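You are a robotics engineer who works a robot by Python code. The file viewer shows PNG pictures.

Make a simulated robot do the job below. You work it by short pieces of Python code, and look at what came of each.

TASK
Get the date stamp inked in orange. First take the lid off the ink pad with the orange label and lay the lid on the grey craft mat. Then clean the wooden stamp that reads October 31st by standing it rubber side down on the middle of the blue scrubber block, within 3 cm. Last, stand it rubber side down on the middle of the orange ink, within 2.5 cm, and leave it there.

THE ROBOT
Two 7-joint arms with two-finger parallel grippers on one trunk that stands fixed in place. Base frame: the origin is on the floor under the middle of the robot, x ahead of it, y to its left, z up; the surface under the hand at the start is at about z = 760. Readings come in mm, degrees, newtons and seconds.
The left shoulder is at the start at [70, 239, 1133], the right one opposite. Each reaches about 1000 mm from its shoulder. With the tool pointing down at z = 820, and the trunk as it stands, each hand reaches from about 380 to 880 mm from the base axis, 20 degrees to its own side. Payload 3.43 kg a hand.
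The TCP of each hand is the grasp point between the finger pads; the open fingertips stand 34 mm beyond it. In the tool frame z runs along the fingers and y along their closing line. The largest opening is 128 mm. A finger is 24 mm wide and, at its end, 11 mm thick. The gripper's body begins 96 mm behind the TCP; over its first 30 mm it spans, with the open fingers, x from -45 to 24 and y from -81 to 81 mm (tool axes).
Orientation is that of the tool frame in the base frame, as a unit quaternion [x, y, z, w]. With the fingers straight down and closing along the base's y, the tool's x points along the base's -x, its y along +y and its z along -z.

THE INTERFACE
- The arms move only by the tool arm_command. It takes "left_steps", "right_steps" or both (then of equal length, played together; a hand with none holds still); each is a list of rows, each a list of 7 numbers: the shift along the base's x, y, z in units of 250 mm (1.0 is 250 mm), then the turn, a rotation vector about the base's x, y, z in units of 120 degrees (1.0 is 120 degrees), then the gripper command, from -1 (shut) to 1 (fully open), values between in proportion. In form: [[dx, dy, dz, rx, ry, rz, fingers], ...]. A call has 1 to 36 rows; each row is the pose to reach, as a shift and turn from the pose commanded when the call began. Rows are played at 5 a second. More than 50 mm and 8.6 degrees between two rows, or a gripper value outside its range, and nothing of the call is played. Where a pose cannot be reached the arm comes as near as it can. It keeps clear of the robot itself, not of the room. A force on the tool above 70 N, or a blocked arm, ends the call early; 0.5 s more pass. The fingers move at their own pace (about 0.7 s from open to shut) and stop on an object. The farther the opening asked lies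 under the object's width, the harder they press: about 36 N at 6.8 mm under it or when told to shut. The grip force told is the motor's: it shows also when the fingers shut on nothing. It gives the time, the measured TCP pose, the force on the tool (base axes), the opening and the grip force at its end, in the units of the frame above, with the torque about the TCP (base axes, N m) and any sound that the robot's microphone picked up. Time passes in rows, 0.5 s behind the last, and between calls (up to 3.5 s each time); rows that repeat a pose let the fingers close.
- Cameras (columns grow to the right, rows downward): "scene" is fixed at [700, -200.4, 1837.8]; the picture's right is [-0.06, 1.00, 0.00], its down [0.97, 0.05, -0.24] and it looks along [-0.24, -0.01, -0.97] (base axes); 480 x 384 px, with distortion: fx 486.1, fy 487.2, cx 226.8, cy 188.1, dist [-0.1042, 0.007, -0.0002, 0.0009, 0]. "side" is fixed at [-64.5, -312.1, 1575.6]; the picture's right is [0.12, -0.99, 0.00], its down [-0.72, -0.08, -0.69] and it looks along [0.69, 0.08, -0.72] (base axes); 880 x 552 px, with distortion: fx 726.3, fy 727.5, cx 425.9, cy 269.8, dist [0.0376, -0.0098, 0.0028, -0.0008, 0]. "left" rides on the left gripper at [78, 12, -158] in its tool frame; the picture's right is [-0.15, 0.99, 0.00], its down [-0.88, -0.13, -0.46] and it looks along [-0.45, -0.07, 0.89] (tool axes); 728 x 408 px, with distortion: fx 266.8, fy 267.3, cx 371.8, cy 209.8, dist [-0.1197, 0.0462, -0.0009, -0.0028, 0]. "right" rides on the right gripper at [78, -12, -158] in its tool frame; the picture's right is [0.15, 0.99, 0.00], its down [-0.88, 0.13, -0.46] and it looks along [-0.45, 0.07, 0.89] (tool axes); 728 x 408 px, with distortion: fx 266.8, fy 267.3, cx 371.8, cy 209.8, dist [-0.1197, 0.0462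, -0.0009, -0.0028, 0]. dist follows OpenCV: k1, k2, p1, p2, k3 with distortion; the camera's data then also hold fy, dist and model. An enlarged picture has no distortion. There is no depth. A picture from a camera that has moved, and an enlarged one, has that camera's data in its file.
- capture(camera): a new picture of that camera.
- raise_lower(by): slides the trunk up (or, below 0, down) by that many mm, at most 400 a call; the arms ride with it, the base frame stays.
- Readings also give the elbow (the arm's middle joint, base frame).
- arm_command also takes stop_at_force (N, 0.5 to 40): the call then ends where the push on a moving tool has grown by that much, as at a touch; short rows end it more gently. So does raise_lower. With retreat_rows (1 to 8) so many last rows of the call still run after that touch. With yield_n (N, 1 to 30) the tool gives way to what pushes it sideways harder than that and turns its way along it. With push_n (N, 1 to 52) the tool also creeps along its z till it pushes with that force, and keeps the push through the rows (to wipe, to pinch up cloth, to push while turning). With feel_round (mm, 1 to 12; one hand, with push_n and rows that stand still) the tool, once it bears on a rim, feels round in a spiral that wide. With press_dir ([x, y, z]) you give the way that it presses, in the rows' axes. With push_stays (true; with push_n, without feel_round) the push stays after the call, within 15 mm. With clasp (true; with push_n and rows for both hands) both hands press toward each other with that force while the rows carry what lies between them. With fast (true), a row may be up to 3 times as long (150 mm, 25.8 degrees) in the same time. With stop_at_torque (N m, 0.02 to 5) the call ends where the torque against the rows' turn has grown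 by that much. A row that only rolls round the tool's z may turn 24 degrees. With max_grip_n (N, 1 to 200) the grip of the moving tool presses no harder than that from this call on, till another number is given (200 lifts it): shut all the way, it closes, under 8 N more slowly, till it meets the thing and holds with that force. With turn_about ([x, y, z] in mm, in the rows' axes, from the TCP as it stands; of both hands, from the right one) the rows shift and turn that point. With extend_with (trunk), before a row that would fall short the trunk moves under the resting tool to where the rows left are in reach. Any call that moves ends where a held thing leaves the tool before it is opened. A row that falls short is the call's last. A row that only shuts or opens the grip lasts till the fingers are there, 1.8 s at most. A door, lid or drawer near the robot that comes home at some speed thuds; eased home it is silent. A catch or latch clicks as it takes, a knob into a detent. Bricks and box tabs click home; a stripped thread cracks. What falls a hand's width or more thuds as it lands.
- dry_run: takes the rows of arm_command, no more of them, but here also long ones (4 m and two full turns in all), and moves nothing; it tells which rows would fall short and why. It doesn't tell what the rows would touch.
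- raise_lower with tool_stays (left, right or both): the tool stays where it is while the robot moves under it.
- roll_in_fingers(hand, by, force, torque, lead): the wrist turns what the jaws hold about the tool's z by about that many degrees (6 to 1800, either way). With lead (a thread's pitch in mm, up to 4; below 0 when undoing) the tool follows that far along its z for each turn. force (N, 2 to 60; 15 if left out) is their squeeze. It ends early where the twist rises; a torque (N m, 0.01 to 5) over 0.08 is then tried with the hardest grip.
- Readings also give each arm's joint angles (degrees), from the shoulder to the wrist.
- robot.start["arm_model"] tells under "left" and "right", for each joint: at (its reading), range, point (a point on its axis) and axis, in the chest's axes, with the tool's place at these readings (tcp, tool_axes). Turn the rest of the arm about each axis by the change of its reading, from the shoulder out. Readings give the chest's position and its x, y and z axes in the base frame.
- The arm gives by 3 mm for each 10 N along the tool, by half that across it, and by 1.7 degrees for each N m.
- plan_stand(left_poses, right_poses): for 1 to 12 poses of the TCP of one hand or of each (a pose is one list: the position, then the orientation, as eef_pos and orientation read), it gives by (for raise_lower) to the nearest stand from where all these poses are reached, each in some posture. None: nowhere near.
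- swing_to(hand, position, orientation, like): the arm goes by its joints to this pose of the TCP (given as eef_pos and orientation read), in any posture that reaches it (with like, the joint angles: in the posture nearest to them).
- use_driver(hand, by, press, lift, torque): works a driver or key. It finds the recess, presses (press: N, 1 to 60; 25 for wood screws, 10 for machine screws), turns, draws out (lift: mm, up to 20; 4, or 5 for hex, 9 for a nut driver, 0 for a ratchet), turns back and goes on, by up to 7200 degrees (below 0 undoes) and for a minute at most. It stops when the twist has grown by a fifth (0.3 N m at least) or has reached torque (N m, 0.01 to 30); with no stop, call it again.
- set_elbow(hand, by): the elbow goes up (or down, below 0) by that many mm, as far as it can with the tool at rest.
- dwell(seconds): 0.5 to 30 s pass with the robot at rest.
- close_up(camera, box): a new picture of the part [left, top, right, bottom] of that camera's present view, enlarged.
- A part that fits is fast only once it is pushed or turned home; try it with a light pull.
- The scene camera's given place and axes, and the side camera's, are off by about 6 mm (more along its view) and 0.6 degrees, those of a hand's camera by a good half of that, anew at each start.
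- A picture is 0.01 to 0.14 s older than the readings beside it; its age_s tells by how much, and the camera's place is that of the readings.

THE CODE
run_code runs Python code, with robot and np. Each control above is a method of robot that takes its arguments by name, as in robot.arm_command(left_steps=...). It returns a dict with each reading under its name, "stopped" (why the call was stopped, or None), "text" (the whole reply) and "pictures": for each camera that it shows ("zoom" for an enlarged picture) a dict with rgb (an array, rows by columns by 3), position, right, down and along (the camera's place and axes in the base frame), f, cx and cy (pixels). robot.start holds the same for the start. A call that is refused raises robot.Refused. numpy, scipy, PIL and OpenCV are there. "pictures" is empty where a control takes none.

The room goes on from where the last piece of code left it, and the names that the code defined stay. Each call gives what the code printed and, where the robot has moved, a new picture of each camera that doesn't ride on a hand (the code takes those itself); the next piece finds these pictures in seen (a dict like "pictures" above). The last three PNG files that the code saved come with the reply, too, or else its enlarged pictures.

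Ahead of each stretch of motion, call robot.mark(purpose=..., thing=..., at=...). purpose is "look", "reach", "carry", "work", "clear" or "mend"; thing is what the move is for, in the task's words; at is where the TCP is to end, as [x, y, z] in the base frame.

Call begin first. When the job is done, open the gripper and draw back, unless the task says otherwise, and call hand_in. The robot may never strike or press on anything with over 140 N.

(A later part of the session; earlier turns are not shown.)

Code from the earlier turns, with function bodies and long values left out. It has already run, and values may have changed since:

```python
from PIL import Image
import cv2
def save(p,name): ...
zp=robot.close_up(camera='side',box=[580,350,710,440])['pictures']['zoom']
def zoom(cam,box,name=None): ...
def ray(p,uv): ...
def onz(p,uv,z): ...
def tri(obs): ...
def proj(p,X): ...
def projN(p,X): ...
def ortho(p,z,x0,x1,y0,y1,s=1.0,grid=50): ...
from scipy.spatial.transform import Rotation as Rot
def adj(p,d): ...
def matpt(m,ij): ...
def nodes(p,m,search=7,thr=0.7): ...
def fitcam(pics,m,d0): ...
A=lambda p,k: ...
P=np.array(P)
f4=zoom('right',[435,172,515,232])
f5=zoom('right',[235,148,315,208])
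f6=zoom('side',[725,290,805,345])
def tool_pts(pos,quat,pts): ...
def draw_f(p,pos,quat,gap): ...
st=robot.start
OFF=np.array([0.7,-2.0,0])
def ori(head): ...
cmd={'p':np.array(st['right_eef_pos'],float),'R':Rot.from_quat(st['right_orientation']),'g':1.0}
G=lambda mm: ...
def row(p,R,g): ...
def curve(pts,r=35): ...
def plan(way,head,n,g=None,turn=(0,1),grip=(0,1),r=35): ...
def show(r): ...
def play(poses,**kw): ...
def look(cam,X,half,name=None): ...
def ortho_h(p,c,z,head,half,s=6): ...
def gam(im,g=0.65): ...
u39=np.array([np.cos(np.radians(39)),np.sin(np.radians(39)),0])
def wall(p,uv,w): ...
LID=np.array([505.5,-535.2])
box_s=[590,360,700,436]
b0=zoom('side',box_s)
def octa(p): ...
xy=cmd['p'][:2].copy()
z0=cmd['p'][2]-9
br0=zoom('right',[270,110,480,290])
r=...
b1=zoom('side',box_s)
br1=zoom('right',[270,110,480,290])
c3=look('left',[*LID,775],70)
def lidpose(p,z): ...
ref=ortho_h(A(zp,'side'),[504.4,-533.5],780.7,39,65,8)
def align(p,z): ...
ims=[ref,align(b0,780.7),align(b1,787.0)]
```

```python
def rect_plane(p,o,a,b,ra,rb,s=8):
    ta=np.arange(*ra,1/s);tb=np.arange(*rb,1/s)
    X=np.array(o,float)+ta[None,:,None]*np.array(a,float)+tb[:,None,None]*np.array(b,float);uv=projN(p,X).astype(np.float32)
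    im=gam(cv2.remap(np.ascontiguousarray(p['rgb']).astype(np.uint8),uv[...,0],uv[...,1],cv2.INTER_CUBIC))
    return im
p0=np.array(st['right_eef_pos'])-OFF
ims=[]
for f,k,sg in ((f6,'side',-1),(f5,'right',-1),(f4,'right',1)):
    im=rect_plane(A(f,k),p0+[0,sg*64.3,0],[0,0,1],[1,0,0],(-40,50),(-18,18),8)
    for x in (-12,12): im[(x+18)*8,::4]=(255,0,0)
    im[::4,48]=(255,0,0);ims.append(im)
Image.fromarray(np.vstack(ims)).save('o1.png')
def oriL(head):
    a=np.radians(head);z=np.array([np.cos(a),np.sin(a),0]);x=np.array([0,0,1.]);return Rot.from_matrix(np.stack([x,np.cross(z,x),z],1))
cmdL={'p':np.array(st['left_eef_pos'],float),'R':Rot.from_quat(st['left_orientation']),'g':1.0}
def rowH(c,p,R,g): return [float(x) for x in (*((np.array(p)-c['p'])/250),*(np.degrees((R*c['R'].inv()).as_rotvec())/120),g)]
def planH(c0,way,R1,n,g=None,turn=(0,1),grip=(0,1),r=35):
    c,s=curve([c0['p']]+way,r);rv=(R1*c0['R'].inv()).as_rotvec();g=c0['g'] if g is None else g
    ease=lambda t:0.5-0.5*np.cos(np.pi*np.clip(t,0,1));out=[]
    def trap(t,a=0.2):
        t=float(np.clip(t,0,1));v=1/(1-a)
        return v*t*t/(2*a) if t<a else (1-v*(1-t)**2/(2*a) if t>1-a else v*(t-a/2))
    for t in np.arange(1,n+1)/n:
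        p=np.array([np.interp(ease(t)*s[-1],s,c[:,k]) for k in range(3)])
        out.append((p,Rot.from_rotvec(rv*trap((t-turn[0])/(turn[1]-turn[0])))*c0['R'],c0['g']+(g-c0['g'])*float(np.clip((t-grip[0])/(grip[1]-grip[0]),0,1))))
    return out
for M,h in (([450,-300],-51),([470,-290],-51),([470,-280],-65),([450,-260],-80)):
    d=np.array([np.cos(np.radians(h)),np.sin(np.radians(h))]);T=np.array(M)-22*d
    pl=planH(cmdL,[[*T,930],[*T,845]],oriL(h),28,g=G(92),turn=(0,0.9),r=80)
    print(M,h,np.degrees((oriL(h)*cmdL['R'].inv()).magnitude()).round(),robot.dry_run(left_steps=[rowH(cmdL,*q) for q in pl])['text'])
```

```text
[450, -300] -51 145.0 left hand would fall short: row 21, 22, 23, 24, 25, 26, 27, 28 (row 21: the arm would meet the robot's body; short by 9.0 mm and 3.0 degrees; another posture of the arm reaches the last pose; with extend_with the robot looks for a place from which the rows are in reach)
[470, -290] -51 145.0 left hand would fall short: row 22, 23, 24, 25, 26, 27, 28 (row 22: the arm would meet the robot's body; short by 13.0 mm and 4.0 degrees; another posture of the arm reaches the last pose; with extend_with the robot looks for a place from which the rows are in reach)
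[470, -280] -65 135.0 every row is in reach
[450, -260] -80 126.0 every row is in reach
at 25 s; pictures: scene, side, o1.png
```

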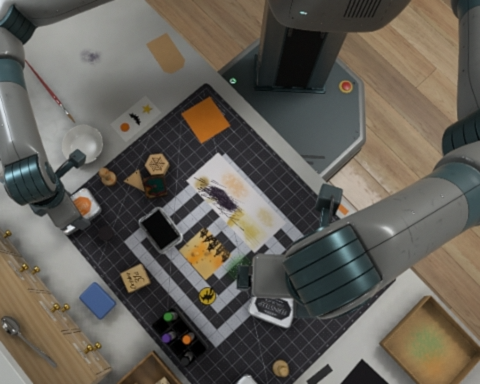

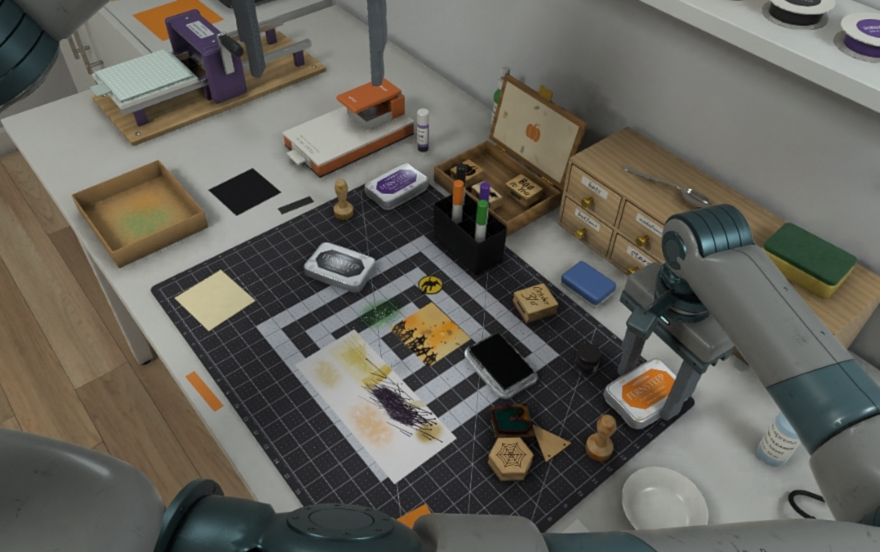

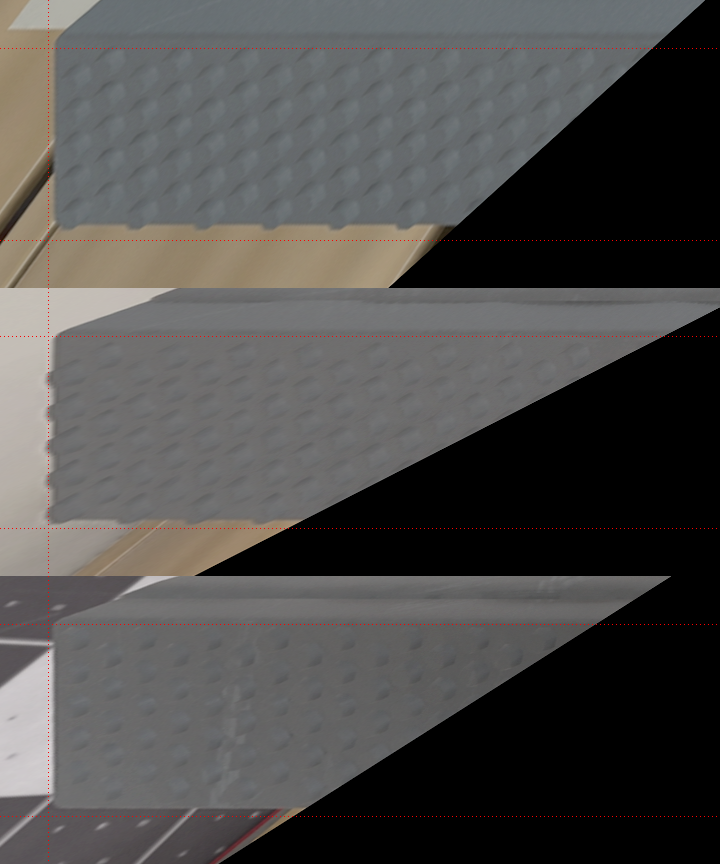

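```python
AM=robot.start['arm_model'];CP=np.array(st['chest position']);CA=np.array(st['chest axes']).T
def fk(side,q):
    m=AM[side];R=np.eye(3);t=np.zeros(3);pts=[];axs=[]
    for i in range(7):
        p=R@np.array(m['point'][i])+t;a=R@np.array(m['axis'][i]);a/=np.linalg.norm(a);pts.append(CA@p+CP);axs.append(CA@a)
        Q=Rot.from_rotvec(a*np.radians(q[i]-m['at'][i])).as_matrix();R=Q@R;t=Q@(t-p)+p
    return CA@(R@np.array(m['tcp'])+t)+CP,Rot.from_matrix(CA@R@np.array(m['tool_axes']).T),np.array(pts),np.array(axs)
def track(side,q,poses):
    q=np.array(q,float);out=[]
    for p,Rr_,_ in poses:
        for _ in range(30):
            x,Rq,pts,axs=fk(side,q);e=np.r_[(p-x)/300,(Rr_*Rq.inv()).as_rotvec()]
            J=np.vstack([np.cross(axs,x-pts).T/300,axs.T]);q+=np.degrees(J.T@np.linalg.solve(J@J.T+1e-3*np.eye(6),e))*0.5
        out.append((q.copy(),pts[3],pts[5]))
    return out
print(fk('right',r['right_joint angles'])[0],r['right_eef_pos'])
M=np.array([462.,-300.]);HM=-70;dM=np.array([np.cos(np.radians(HM)),np.sin(np.radians(HM))]);TL=M-36*dM
plL=planH(cmdL,[[*TL,940],[*TL,852]],oriL(HM),26,g=G(92),turn=(0,0.88),r=90)
print(robot.dry_run(left_steps=[rowH(cmdL,*q) for q in plL])['text'])
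for (q,e,w),pp in list(zip(track('left',r['left_joint angles'],plL),plL))[1::3]: print(q,'elbow',e,'wrist',w,'tcp',pp[0])
rt=[(cmd['p'],39)]*26+[([*LID,925],39),([*M,925],20),([*M,905],20),([*M,945],20),([560,-200,930],30),([560,-25,880],39),([560,-25,803],39),([560,-25,880],39),([560,-200,930],30),([*(M+14*dM),930],20)]
print(robot.dry_run(left_steps=[rowH(cmdL,*q) for q in plL+[plL[-1]]*10],right_steps=[rowH(cmd,p,ori(h),0.03) for p,h in rt])['text'])
```

```text
[ 503.1 -534.8  819.1] [504.9, -536.5, 814.3]
every row is in reach
[ 103.2   -8.7  -65.2   48.5   87.4 -114.7   62.1] elbow [ 475.   145.3 1242.1] wrist [ 660.3  -98.9 1384.8] tcp [ 654.2 -106.8 1149. ]
[  97.    -4.8  -59.4   56.4   92.4 -110.3   78.6] elbow [ 489.5  175.1 1201.3] wrist [ 665.2  -68.  1357.4] tcp [ 635.1 -121.7 1129.5]
[ 86.1   0.4 -53.5  72.   95.5 -99.2 100.5] elbow [ 499.1  216.  1122.7] wrist [ 648.2  -32.4 1297. ] tcp [ 602.3 -147.2 1096. ]
[ 72.7   4.2 -50.6  89.5  91.3 -83.6 120.7] elbow [ 486.   245.6 1024.7] wrist [ 601.9  -11.1 1211.9] tcp [ 560.  -180.2 1052.7]
[ 57.5   5.5 -50.7 104.7  77.6 -67.3 139.7] elbow [443.1 255.1 920. ] wrist [ 532.4   -7.4 1113.6] tcp [ 513.7 -216.3 1005.4]
[ 39.2   3.  -51.7 114.2  55.4 -54.6 155.6] elbow [357.2 236.3 813.1] wrist [ 451.3  -20.4 1012. ] tcp [ 471.8 -248.9  956.7]
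[ 20.   -1.1 -50.8 115.   38.7 -42.2 160.1] elbow [236.2 205.7 738. ] wrist [385.6 -39.1 917.1] tcp [ 450.3 -265.7  904.7]
[ 14.   -0.9 -51.  111.4  37.5 -33.1 158.1] elbow [193.8 207.  722.6] wrist [369.  -44.4 865.5] tcp [ 449.7 -266.2  865.6]
[ 13.9  -0.  -51.9 109.9  38.6 -30.7 157. ] elbow [193.  213.4 721.9] wrist [369.  -44.4 851.9] tcp [ 449.7 -266.2  852. ]
every row is in reach
at 25 s; pictures: scene, side
```

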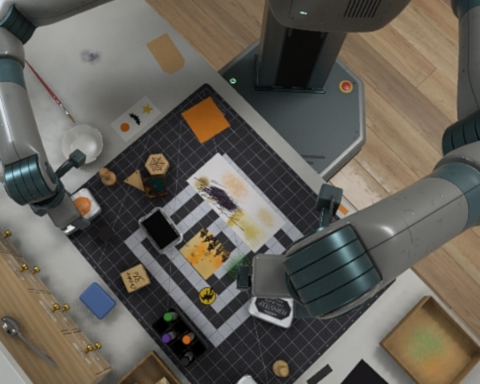

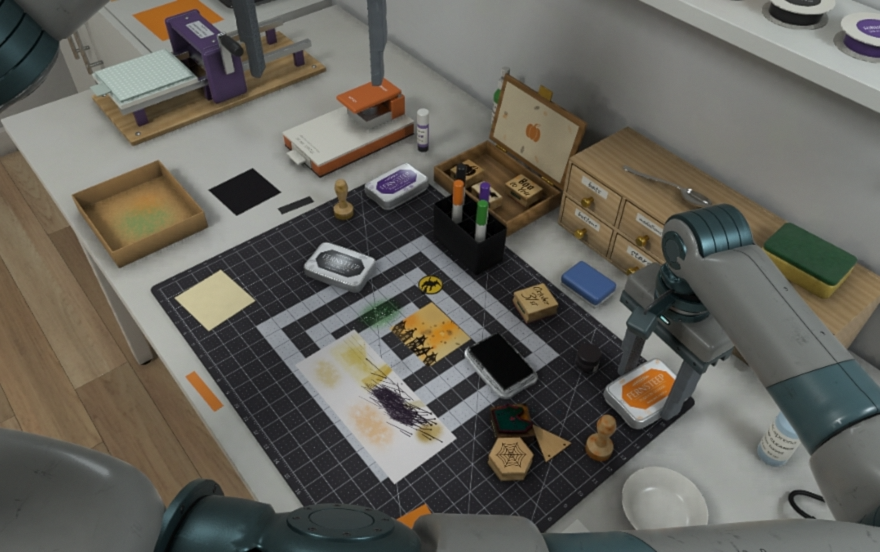

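```python
def show2(r):
    print(r['stopped'],r['time_s'],'chest',r['chest position'])
    for s in ('left','right'): print(s,{k[len(s)+1:]:r[k] for k in r if k.startswith(s+'_')})
    print([l for l in r['text'].splitlines() if not l.startswith(('left','right','chest','time_s','trunk'))])
def play2(left=None,right=None,**kw):
    a={}
    if left: a['left_steps']=[rowH(cmdL,*q) for q in left]
    if right: a['right_steps']=[rowH(cmd,*q) for q in right]
    r=robot.arm_command(**a,**kw)
    for s,c,pl in (('left',cmdL,left),('right',cmd,right)):
        if not pl: continue
        if r['stopped']: c.update(p=np.array(r[s+'_eef_pos'],float),R=Rot.from_quat(r[s+'_orientation']),g=pl[-1][2])
        else: c.update(p=np.array(pl[-1][0],float),R=pl[-1][1],g=pl[-1][2])
    show2(r);return r
plL=planH(cmdL,[[*TL,940],[*TL,856]],oriL(HM),26,g=G(88),turn=(0,0.88),r=90)
robot.mark(purpose='reach',thing='ink pad with the orange label (its base, to hold it while the lid is pulled off)',at=[float(TL[0]),float(TL[1]),856])
r=play2(left=plL,right=[(cmd['p'],cmd['R'],G(60.5))]*26,max_grip_n=200)
br1=zoom('right',[270,110,480,290]);print(octa(br0),octa(br1))
save(robot.capture(camera='left')['pictures']['left'],'o1.png')
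```

```text
None 32.1 chest [3.5, -2.2, 1132.4]
left {'eef_pos': [448.4, -263.9, 856.1], 'orientation': [0.581, -0.404, 0.579, 0.405], 'ft_force': [0.0, -0.7, -0.6], 'torque': [0.01, -0.01, -0.03], 'finger_gap': 87.2, 'grasp_force': 0.1, 'joint angles': [10.6, -2.5, -47.8, 111.2, 41.3, -34.8, 150.9], 'elbow': [169.0, 193.6, 719.8]}
right {'eef_pos': [506.2, -537.0, 815.8], 'orientation': [0.43, 0.903, 0.001, -0.002], 'ft_force': [-0.4, 0.2, 0.0], 'torque': [0.01, 0.02, 0.0], 'finger_gap': 65.5, 'grasp_force': 21.4, 'joint angles': [42.0, 73.4, -42.7, 103.3, 78.1, -93.3, 75.1], 'elbow': [186.3, -644.9, 1045.0]}
[]
(359.7, 175.5, 151.6) (359.7, 175.5, 151.6)
at 32 s; pictures: scene, side, o1.png
```

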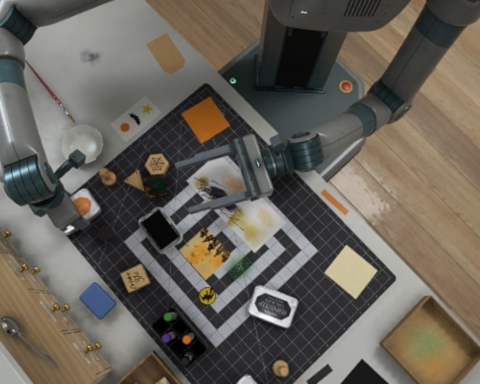

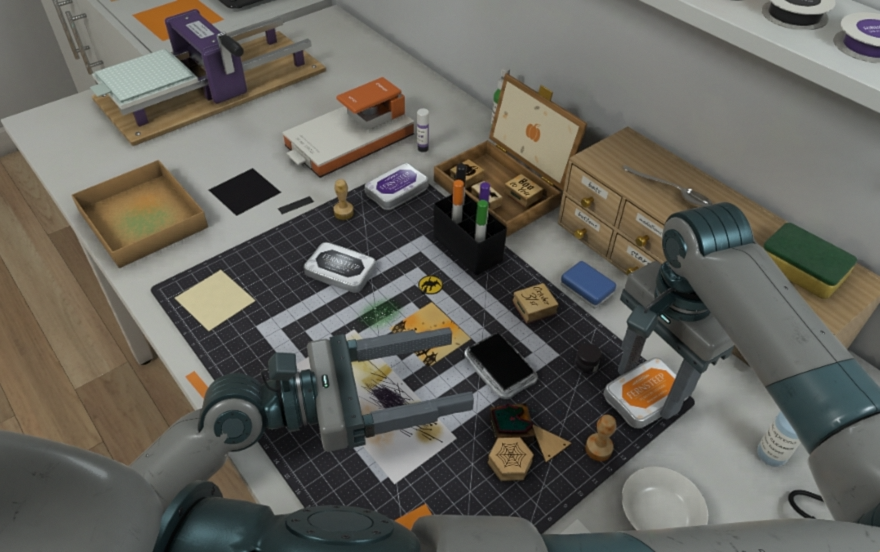

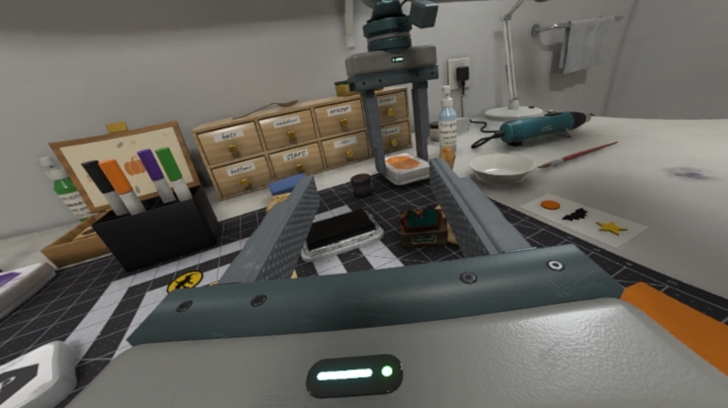

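```python
q1=zoom('left',[365,140,445,195]);Image.fromarray(gam(q1['rgb'])).save('o1.png')
def draw_fl(p,pos,quat,gap):
    im=gam(p['rgb']).copy()
    for s in (1,-1):
        pts=tool_pts(pos,quat,[[11.5,s*(gap/2+.5),33.5],[-11.5,s*(gap/2+.5),33.5],[-11.5,s*(gap/2+.5),-20],[11.5,s*(gap/2+.5),-20]])
        cv2.polylines(im,[np.round(projN(p,pts)).astype(np.int32)],True,(255,0,0),1)
    return im
q2=look('side',[*M,860],65);q3=look('scene',[*M,860],65)
Image.fromarray(draw_fl(A(q2,'side'),np.array(r['left_eef_pos'])-OFF,r['left_orientation'],r['left_finger_gap'])).save('o2.png')
Image.fromarray(cv2.resize(draw_fl(A(q3,'scene'),np.array(r['left_eef_pos'])-OFF,r['left_orientation'],r['left_finger_gap']),None,fx=1.8,fy=1.8)).save('o3.png')
```

```text
at 32 s; pictures: o1.png, o2.png, o3.png
```

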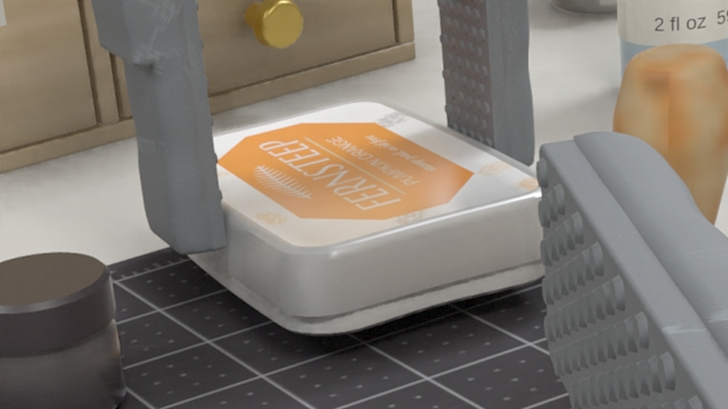

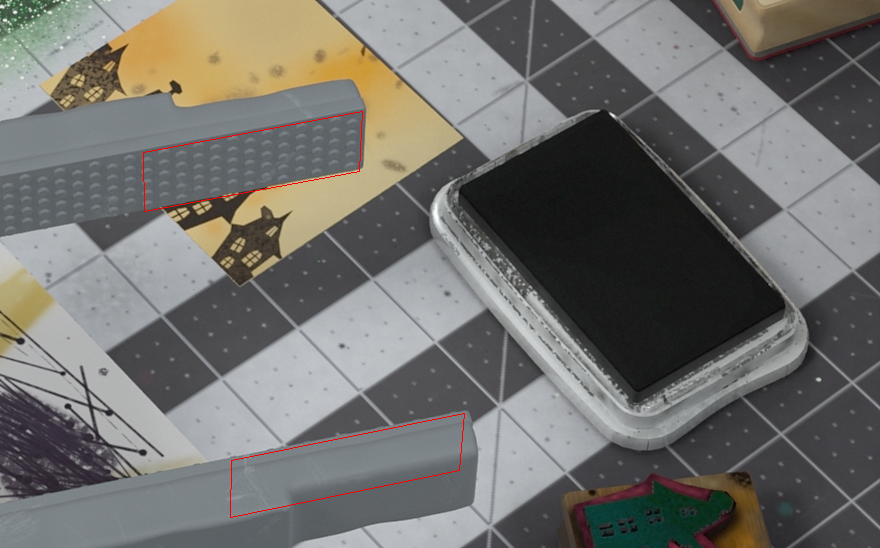

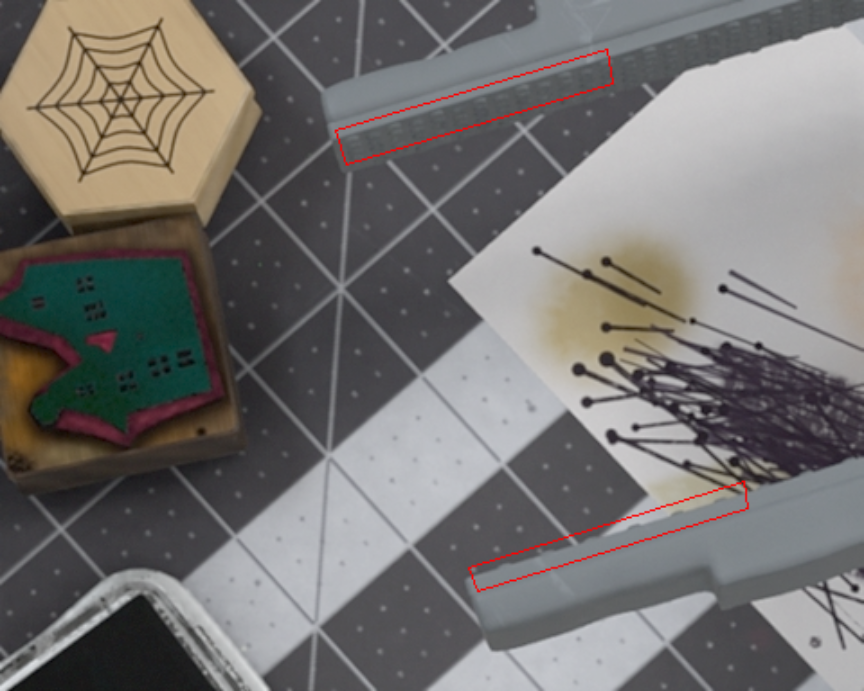

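```python
MR=np.array([461.6,-297.8])
robot.mark(purpose='carry',thing='ink pad with the orange label (to the left hand, to pull its lid off)',at=[461.6,-297.8,908.7])
pl=planH(cmd,[[*cmd['p'][:2],928],[*MR,928],[*MR,908.2]],ori(20),22,turn=(0.3,0.75),r=45)
r=play2(right=pl)
print(octa(zoom('right',[270,110,480,290])))
def meet_views():
    q1=zoom('left',[270,130,490,260]);Image.fromarray(cv2.resize(gam(q1['rgb'],0.8),None,fx=1.5,fy=1.5)).save('o1.png')
    q2=look('side',[*M,865],45);Image.fromarray(gam(q2['rgb'])).save('o2.png')
    q3=zoom('right',[290,100,460,250]);Image.fromarray(gam(q3['rgb'],0.8)).save('o3.png');return q1,q2,q3
q1,q2,q3=meet_views()
```

```text
None 36.9 chest [4.6, -1.5, 1132.0]
left {'eef_pos': [448.3, -263.7, 856.1], 'orientation': [0.581, -0.404, 0.579, 0.405], 'ft_force': [0.1, -0.5, -0.2], 'torque': [-0.02, 0.01, 0.01], 'finger_gap': 87.2, 'grasp_force': 0.0, 'joint angles': [10.5, -2.7, -47.7, 111.4, 41.1, -35.1, 151.1], 'elbow': [170.4, 193.9, 716.2]}
right {'eef_pos': [462.0, -297.4, 909.4], 'orientation': [0.574, 0.819, -0.001, 0.0], 'ft_force': [0.0, -0.9, -1.1], 'torque': [0.01, 0.0, 0.02], 'finger_gap': 65.5, 'grasp_force': 22.0, 'joint angles': [74.9, 58.9, -68.1, 129.7, 89.5, -101.9, 139.2], 'elbow': [311.0, -588.9, 1075.1]}
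[]
(359.7, 175.6, 151.6)
at 37 s; pictures: scene, side, o1.png, o2.png, o3.png
```

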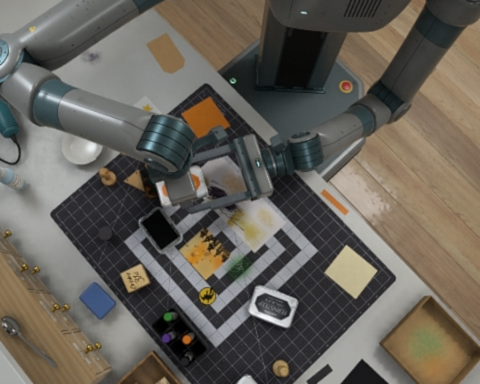

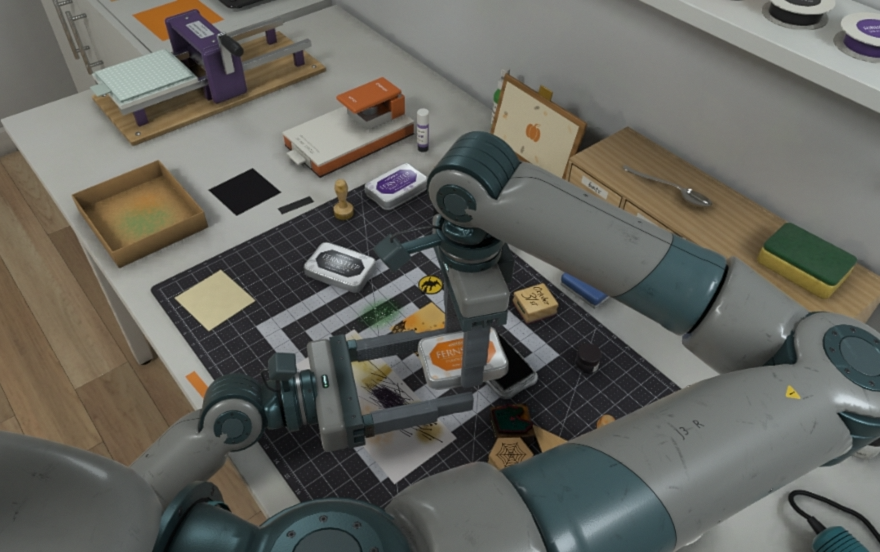

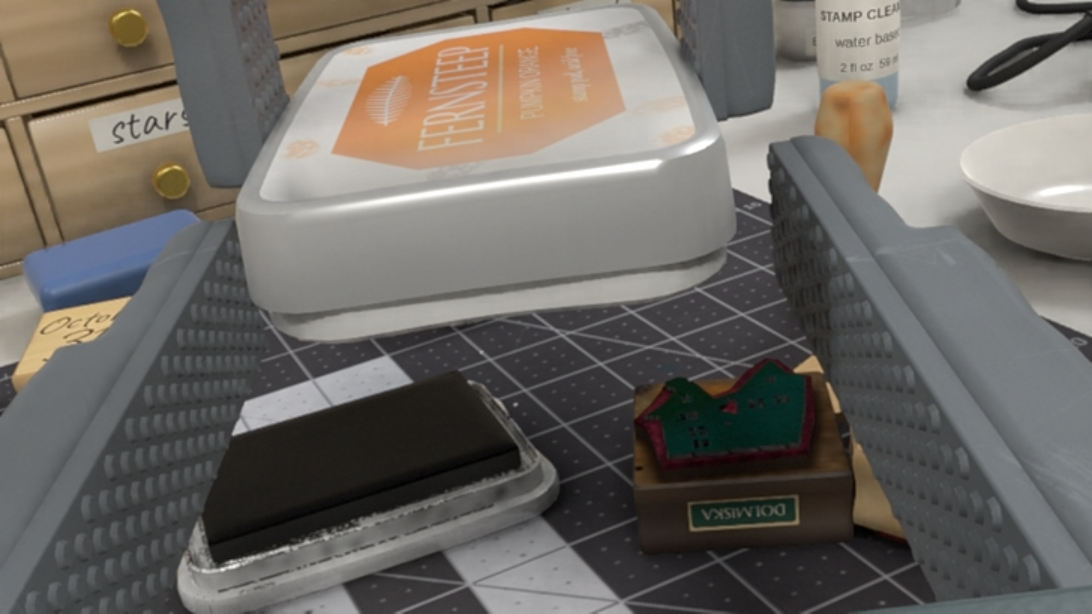

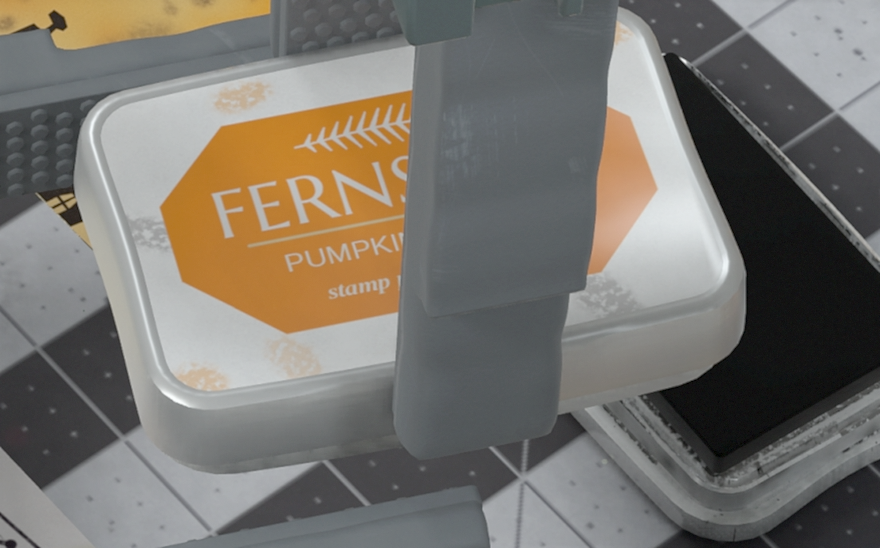

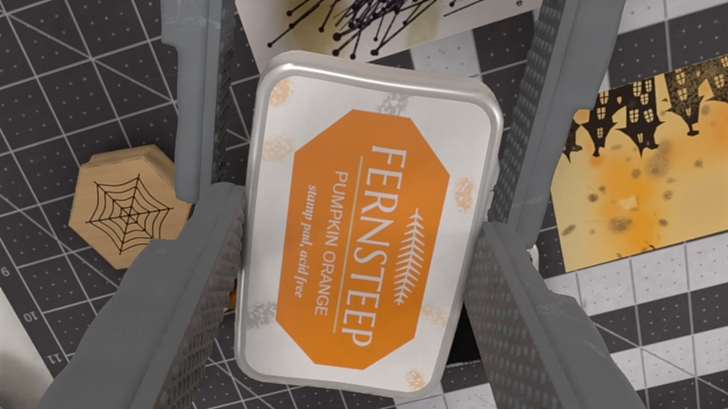

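```python
pL=np.array(r['left_eef_pos']);RL=Rot.from_quat(r['left_orientation'])
def intool(p,uv,zt):
    o,d=ray(p,uv);o=RL.inv().apply(o-pL);d=RL.inv().apply(d);return o+d*(zt-o[2])/d[2]
s=1/1.5
print('left tips',intool(q1,(233*s,221*s),33.5),intool(q1,(769*s,144*s),33.5))
print('right tips',intool(q1,(238*s,186*s),24),intool(q1,(720*s,120*s),24))
# label PnP
Pm=np.array([[-26,21],[26,21],[39,7.5],[39,-7.5],[26,-21],[-26,-21],[-39,-7.5],[-39,7.5]],float)
Pm=(P-P.mean(0));ax=np.array([np.cos(np.radians(-51)),np.sin(np.radians(-51)),0]);print(np.c_[Pm@ax,Pm@u39])
for nm,uv,a in (('A',(332,155),-25.7),('F',(627,119),-25.7),('G',(539,155),-39.1),('H',(419,171),-39.1)):
    print(nm,intool(q1,np.array(uv)*s,36+a))
for uv in ((340,309),(490,290),(650,267)): print('seam',intool(q1,np.array(uv)*s,36-48.7))
Q=np.array([onz(A(q2,'side'),u,882.1) for u in ((221,126),(160,207),(181,282),(288,333),(630,111),(657,187))])+OFF
print('label centre side',Q[[1,2,4,5]].mean(0),RL.inv().apply(Q[[1,2,4,5]].mean(0)-pL));d=Q[4]+Q[5]-Q[1]-Q[2];print(np.degrees(np.arctan2(d[1],d[0])),np.degrees(np.arctan2(*RL.apply([0,0,1])[1::-1])))
```

```text
left tips [ 16.8 -42.7  33.5] [17.  45.7 33.5]
right tips [ 25.3 -37.9  24. ] [24.9 36.8 24. ]
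[[-25.6  21. ]
 [ 25.8  20.9]
 [ 39.6   7.4]
 [ 39.2  -7.3]
 [ 25.3 -21.1]
 [-25.7 -21. ]
 [-39.3  -7.4]
 [-39.2   7.5]]
A [ 31.8 -19.9  10.3]
F [30.9 22.  10.3]
G [31.6  9.3 -3.1]
H [31.8 -6.6 -3.1]
seam [ 17.9 -18.9 -12.7]
seam [ 17.7   0.8 -12.7]
seam [ 17.9  21.5 -12.7]
label centre side [ 462.7 -296.7  882.1] [26.1 -2.  35.9]
-69.20560619892619 -69.7850212472037
at 37 s; pictures: none, as the robot has not moved
```

```python
robot.mark(purpose='reach',thing='ink pad with the orange label (its base)',at=[float(TL[0]),float(TL[1]),856])
r=play2(left=[(cmdL['p'],cmdL['R'],G(60))])
if 63<r['left_finger_gap']<68:
    robot.mark(purpose='work',thing='lid of the ink pad with the orange label',at=[461.6,-297.8,924])
    r=play2(right=[(cmd['p']+[0,0,dz],cmd['R'],cmd['g']) for dz in (1,2,3.2,4.5,6,7.5,9,11,13,15)],stop_at_force=18)
print(octa(zoom('right',[270,110,480,290])))
q1,q2,q3=meet_views()
```

```text
None 37.7 chest [4.6, -1.5, 1132.0]
left {'eef_pos': [448.5, -263.6, 856.0], 'orientation': [0.58, -0.406, 0.579, 0.405], 'ft_force': [0.7, -0.1, 0.3], 'mean force': [0.78, 0.14, 0.46], 'torque': [-0.01, 0.02, 0.03], 'finger_gap': 63.7, 'grasp_force': 17.6, 'joint angles': [10.6, -2.6, -47.8, 111.3, 41.1, -35.0, 150.9], 'elbow': [168.1, 194.2, 717.7]}
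right {'eef_pos': [461.8, -297.4, 909.2], 'orientation': [0.574, 0.819, -0.001, 0.0], 'ft_force': [-0.8, -0.2, -0.7], 'mean force': [-0.8, -0.05, -0.74], 'torque': [0.01, 0.0, 0.02], 'finger_gap': 65.5, 'grasp_force': 21.9, 'joint angles': [74.9, 59.0, -68.1, 129.7, 89.5, -101.9, 139.2], 'elbow': [311.9, -592.1, 1080.4]}
[]
None 40.2 chest [4.6, -1.5, 1132.0]
left {'eef_pos': [448.3, -263.5, 855.8], 'orientation': [0.58, -0.405, 0.58, 0.404], 'ft_force': [0.0, -1.3, 0.3], 'torque': [0.03, -0.01, -0.02], 'finger_gap': 63.7, 'grasp_force': 18.0, 'joint angles': [10.6, -2.6, -47.8, 111.4, 41.1, -35.1, 150.9], 'elbow': [168.1, 194.2, 717.7]}
right {'eef_pos': [463.0, -296.6, 923.4], 'orientation': [0.574, 0.819, -0.001, 0.0], 'ft_force': [0.7, -0.1, -0.2], 'torque': [-0.01, 0.01, -0.02], 'finger_gap': 65.5, 'grasp_force': 21.7, 'joint angles': [76.4, 58.7, -67.3, 129.5, 91.4, -103.1, 139.5], 'elbow': [315.0, -590.8, 1085.7]}
['heard: pop']
(359.7, 175.6, 151.6)
at 40 s; pictures: scene, side, o1.png, o2.png, o3.png
```

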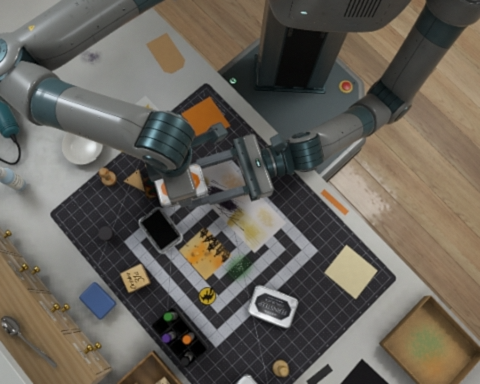

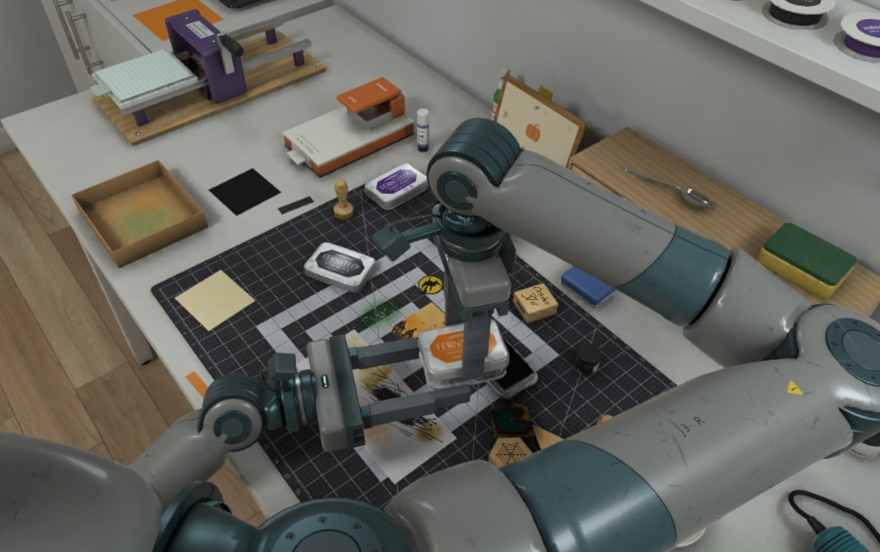

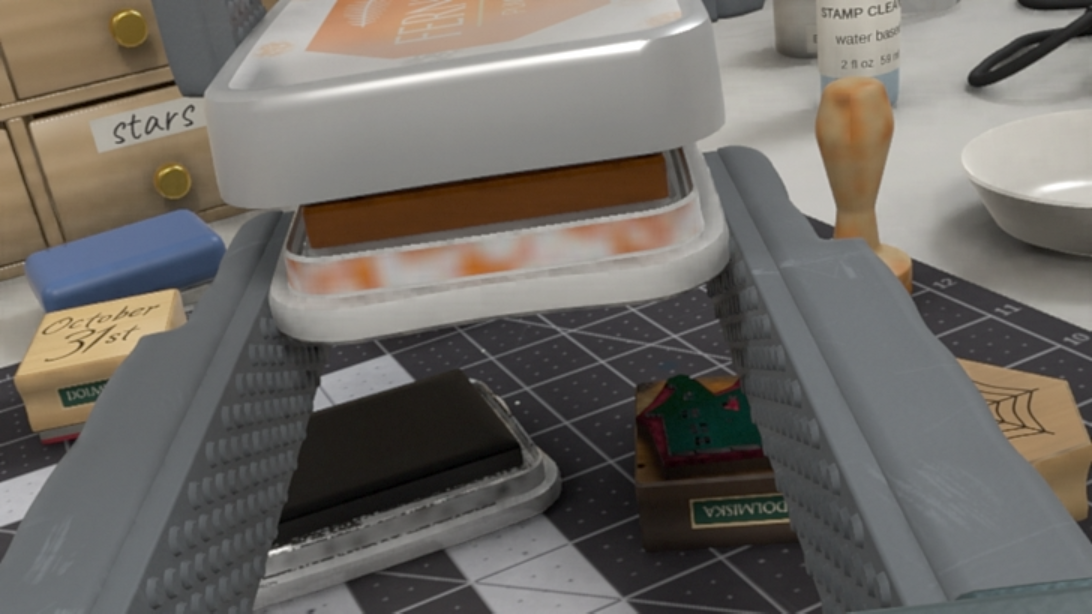

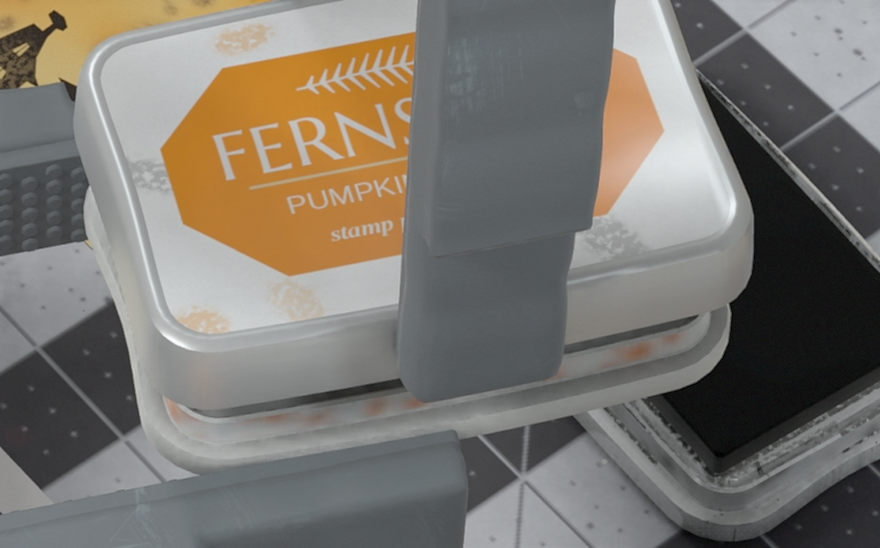

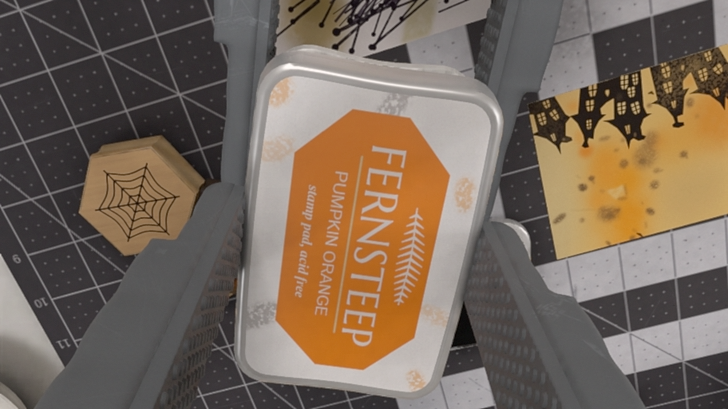

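```python
SPOT=np.array([562.,-28.])
pl=planH(cmd,[[*cmd['p'][:2],948],[570,-230,945],[*SPOT,925],[*SPOT,802.2]],ori(45),21,turn=(0.2,0.7),r=70)
d=robot.dry_run(right_steps=[rowH(cmd,*q) for q in pl]);print(d['text'])
if d['text'].startswith('every row'):
    robot.mark(purpose='carry',thing='lid of the ink pad with the orange label',at=[562,-28,802.8])
    r=play2(right=pl)
    print(octa(zoom('right',[270,110,480,290])))
    w1=look('side',[*SPOT,770],70,'o1.png');w2=look('side',[*M,870],50,'o2.png');w3=look('scene',[*M,870],60,'o3.png')
```

```text
every row is in reach
None 45.5 chest [4.2, -0.3, 1132.8]
left {'eef_pos': [449.5, -263.3, 855.6], 'orientation': [0.58, -0.406, 0.579, 0.405], 'ft_force': [0.2, -0.3, 0.2], 'torque': [0.03, 0.02, -0.02], 'finger_gap': 63.7, 'grasp_force': 17.6, 'joint angles': [10.5, -2.7, -47.9, 111.3, 41.0, -35.1, 150.8], 'elbow': [170.5, 194.4, 716.0]}
right {'eef_pos': [563.1, -25.1, 802.7], 'orientation': [0.384, 0.924, 0.001, 0.002], 'ft_force': [0.0, 0.3, -1.0], 'torque': [0.0, 0.01, 0.03], 'finger_gap': 65.5, 'grasp_force': 21.8, 'joint angles': [76.7, 19.5, -86.4, 101.2, 77.1, -91.7, 126.3], 'elbow': [473.3, -351.8, 1038.2]}
[]
(359.7, 175.5, 151.6)
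at 46 s; pictures: scene, side, o1.png, o2.png, o3.png
```

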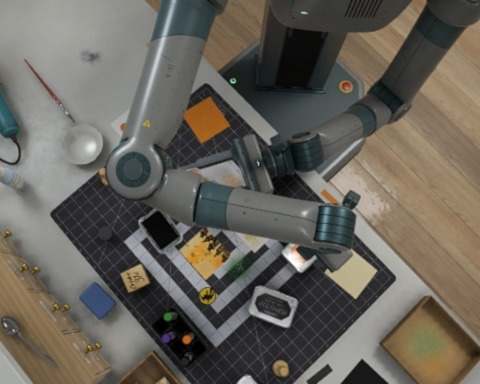

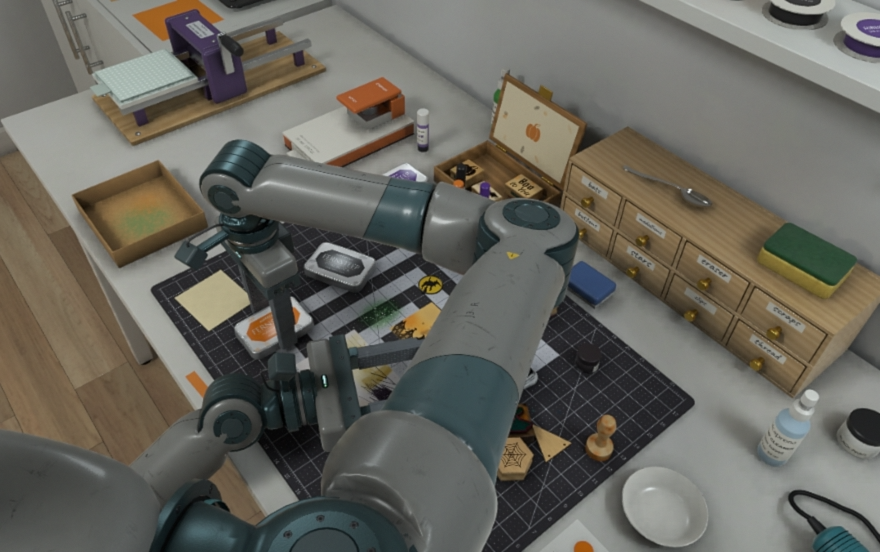

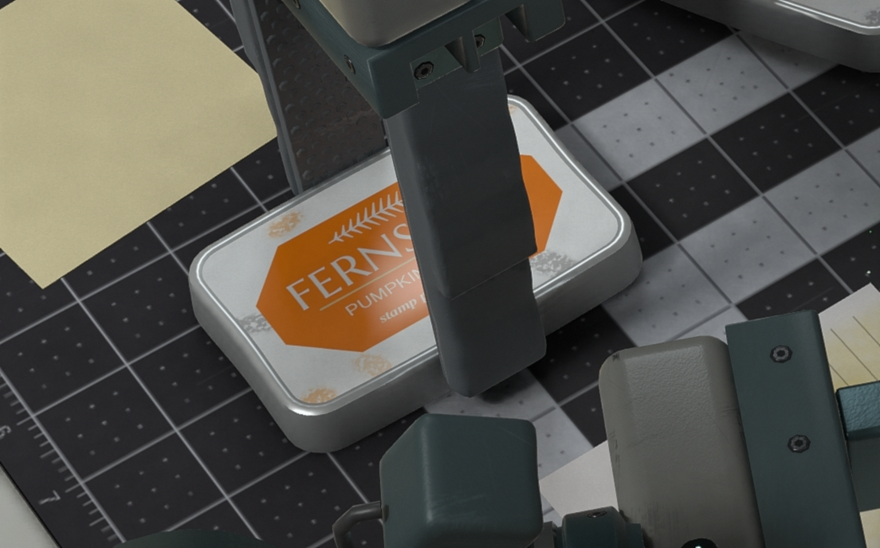

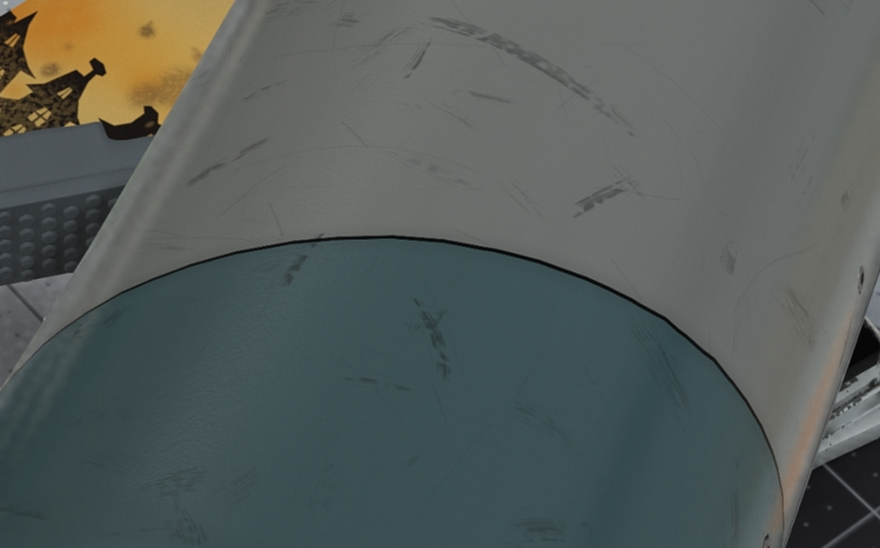

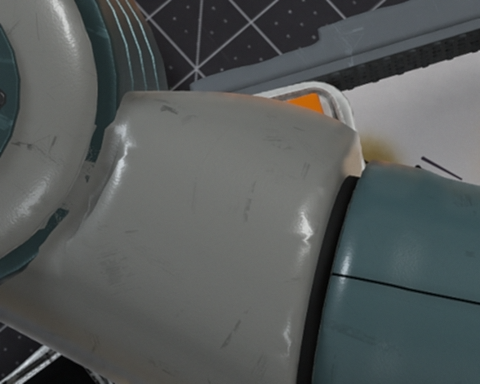

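```python
BC=np.array([463.2,-296.5]);HO=BC+15.5*dM
robot.mark(purpose='clear',thing='lid of the ink pad with the orange label',at=[562,-28,802.8])
r=play2(right=[(cmd['p'],cmd['R'],G(92))])
robot.mark(purpose='reach',thing='ink pad with the orange label (open base in the left hand)',at=[float(HO[0]),float(HO[1]),897.3])
pl=planH(cmd,[[*SPOT,925],[560,-220,948],[*HO,948],[*HO,897.0]],ori(20.4),20,turn=(0.3,0.75),r=60)
r=play2(right=pl)
q1,q2,q3=meet_views()
```

```text
None 46.1 chest [4.2, -0.3, 1132.8]
left {'eef_pos': [449.4, -263.3, 855.6], 'orientation': [0.58, -0.406, 0.579, 0.405], 'ft_force': [0.5, 0.6, 0.0], 'mean force': [-0.4, 0.27, -0.14], 'torque': [0.02, 0.04, -0.02], 'finger_gap': 63.7, 'grasp_force': 17.8, 'joint angles': [10.5, -2.7, -47.9, 111.3, 41.0, -35.1, 150.8], 'elbow': [170.5, 194.4, 716.0]}
right {'eef_pos': [562.5, -26.8, 803.2], 'orientation': [0.384, 0.924, 0.001, 0.001], 'ft_force': [0.7, -0.1, 0.9], 'mean force': [0.13, 0.3, 0.02], 'torque': [-0.02, -0.01, 0.0], 'finger_gap': 91.6, 'grasp_force': 0.1, 'joint angles': [76.7, 19.6, -86.3, 101.3, 77.2, -91.7, 126.3], 'elbow': [473.3, -351.8, 1038.2]}
[]
None 50.6 chest [3.4, -0.8, 1133.7]
left {'eef_pos': [449.4, -263.6, 855.5], 'orientation': [0.58, -0.405, 0.58, 0.404], 'ft_force': [-0.3, -0.6, -0.7], 'torque': [0.0, -0.02, -0.01], 'finger_gap': 63.7, 'grasp_force': 17.6, 'joint angles': [10.6, -2.5, -47.8, 111.3, 41.2, -34.9, 150.8], 'elbow': [171.3, 196.0, 718.3]}
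right {'eef_pos': [469.0, -312.6, 896.3], 'orientation': [0.571, 0.821, 0.002, 0.0], 'ft_force': [-0.3, -0.4, -0.9], 'torque': [0.01, 0.0, -0.01], 'finger_gap': 91.6, 'grasp_force': 0.1, 'joint angles': [79.6, 61.7, -76.7, 128.1, 88.4, -96.2, 135.2], 'elbow': [299.4, -599.0, 1103.1]}
[]
at 51 s; pictures: scene, side, o1.png, o2.png, o3.png
```

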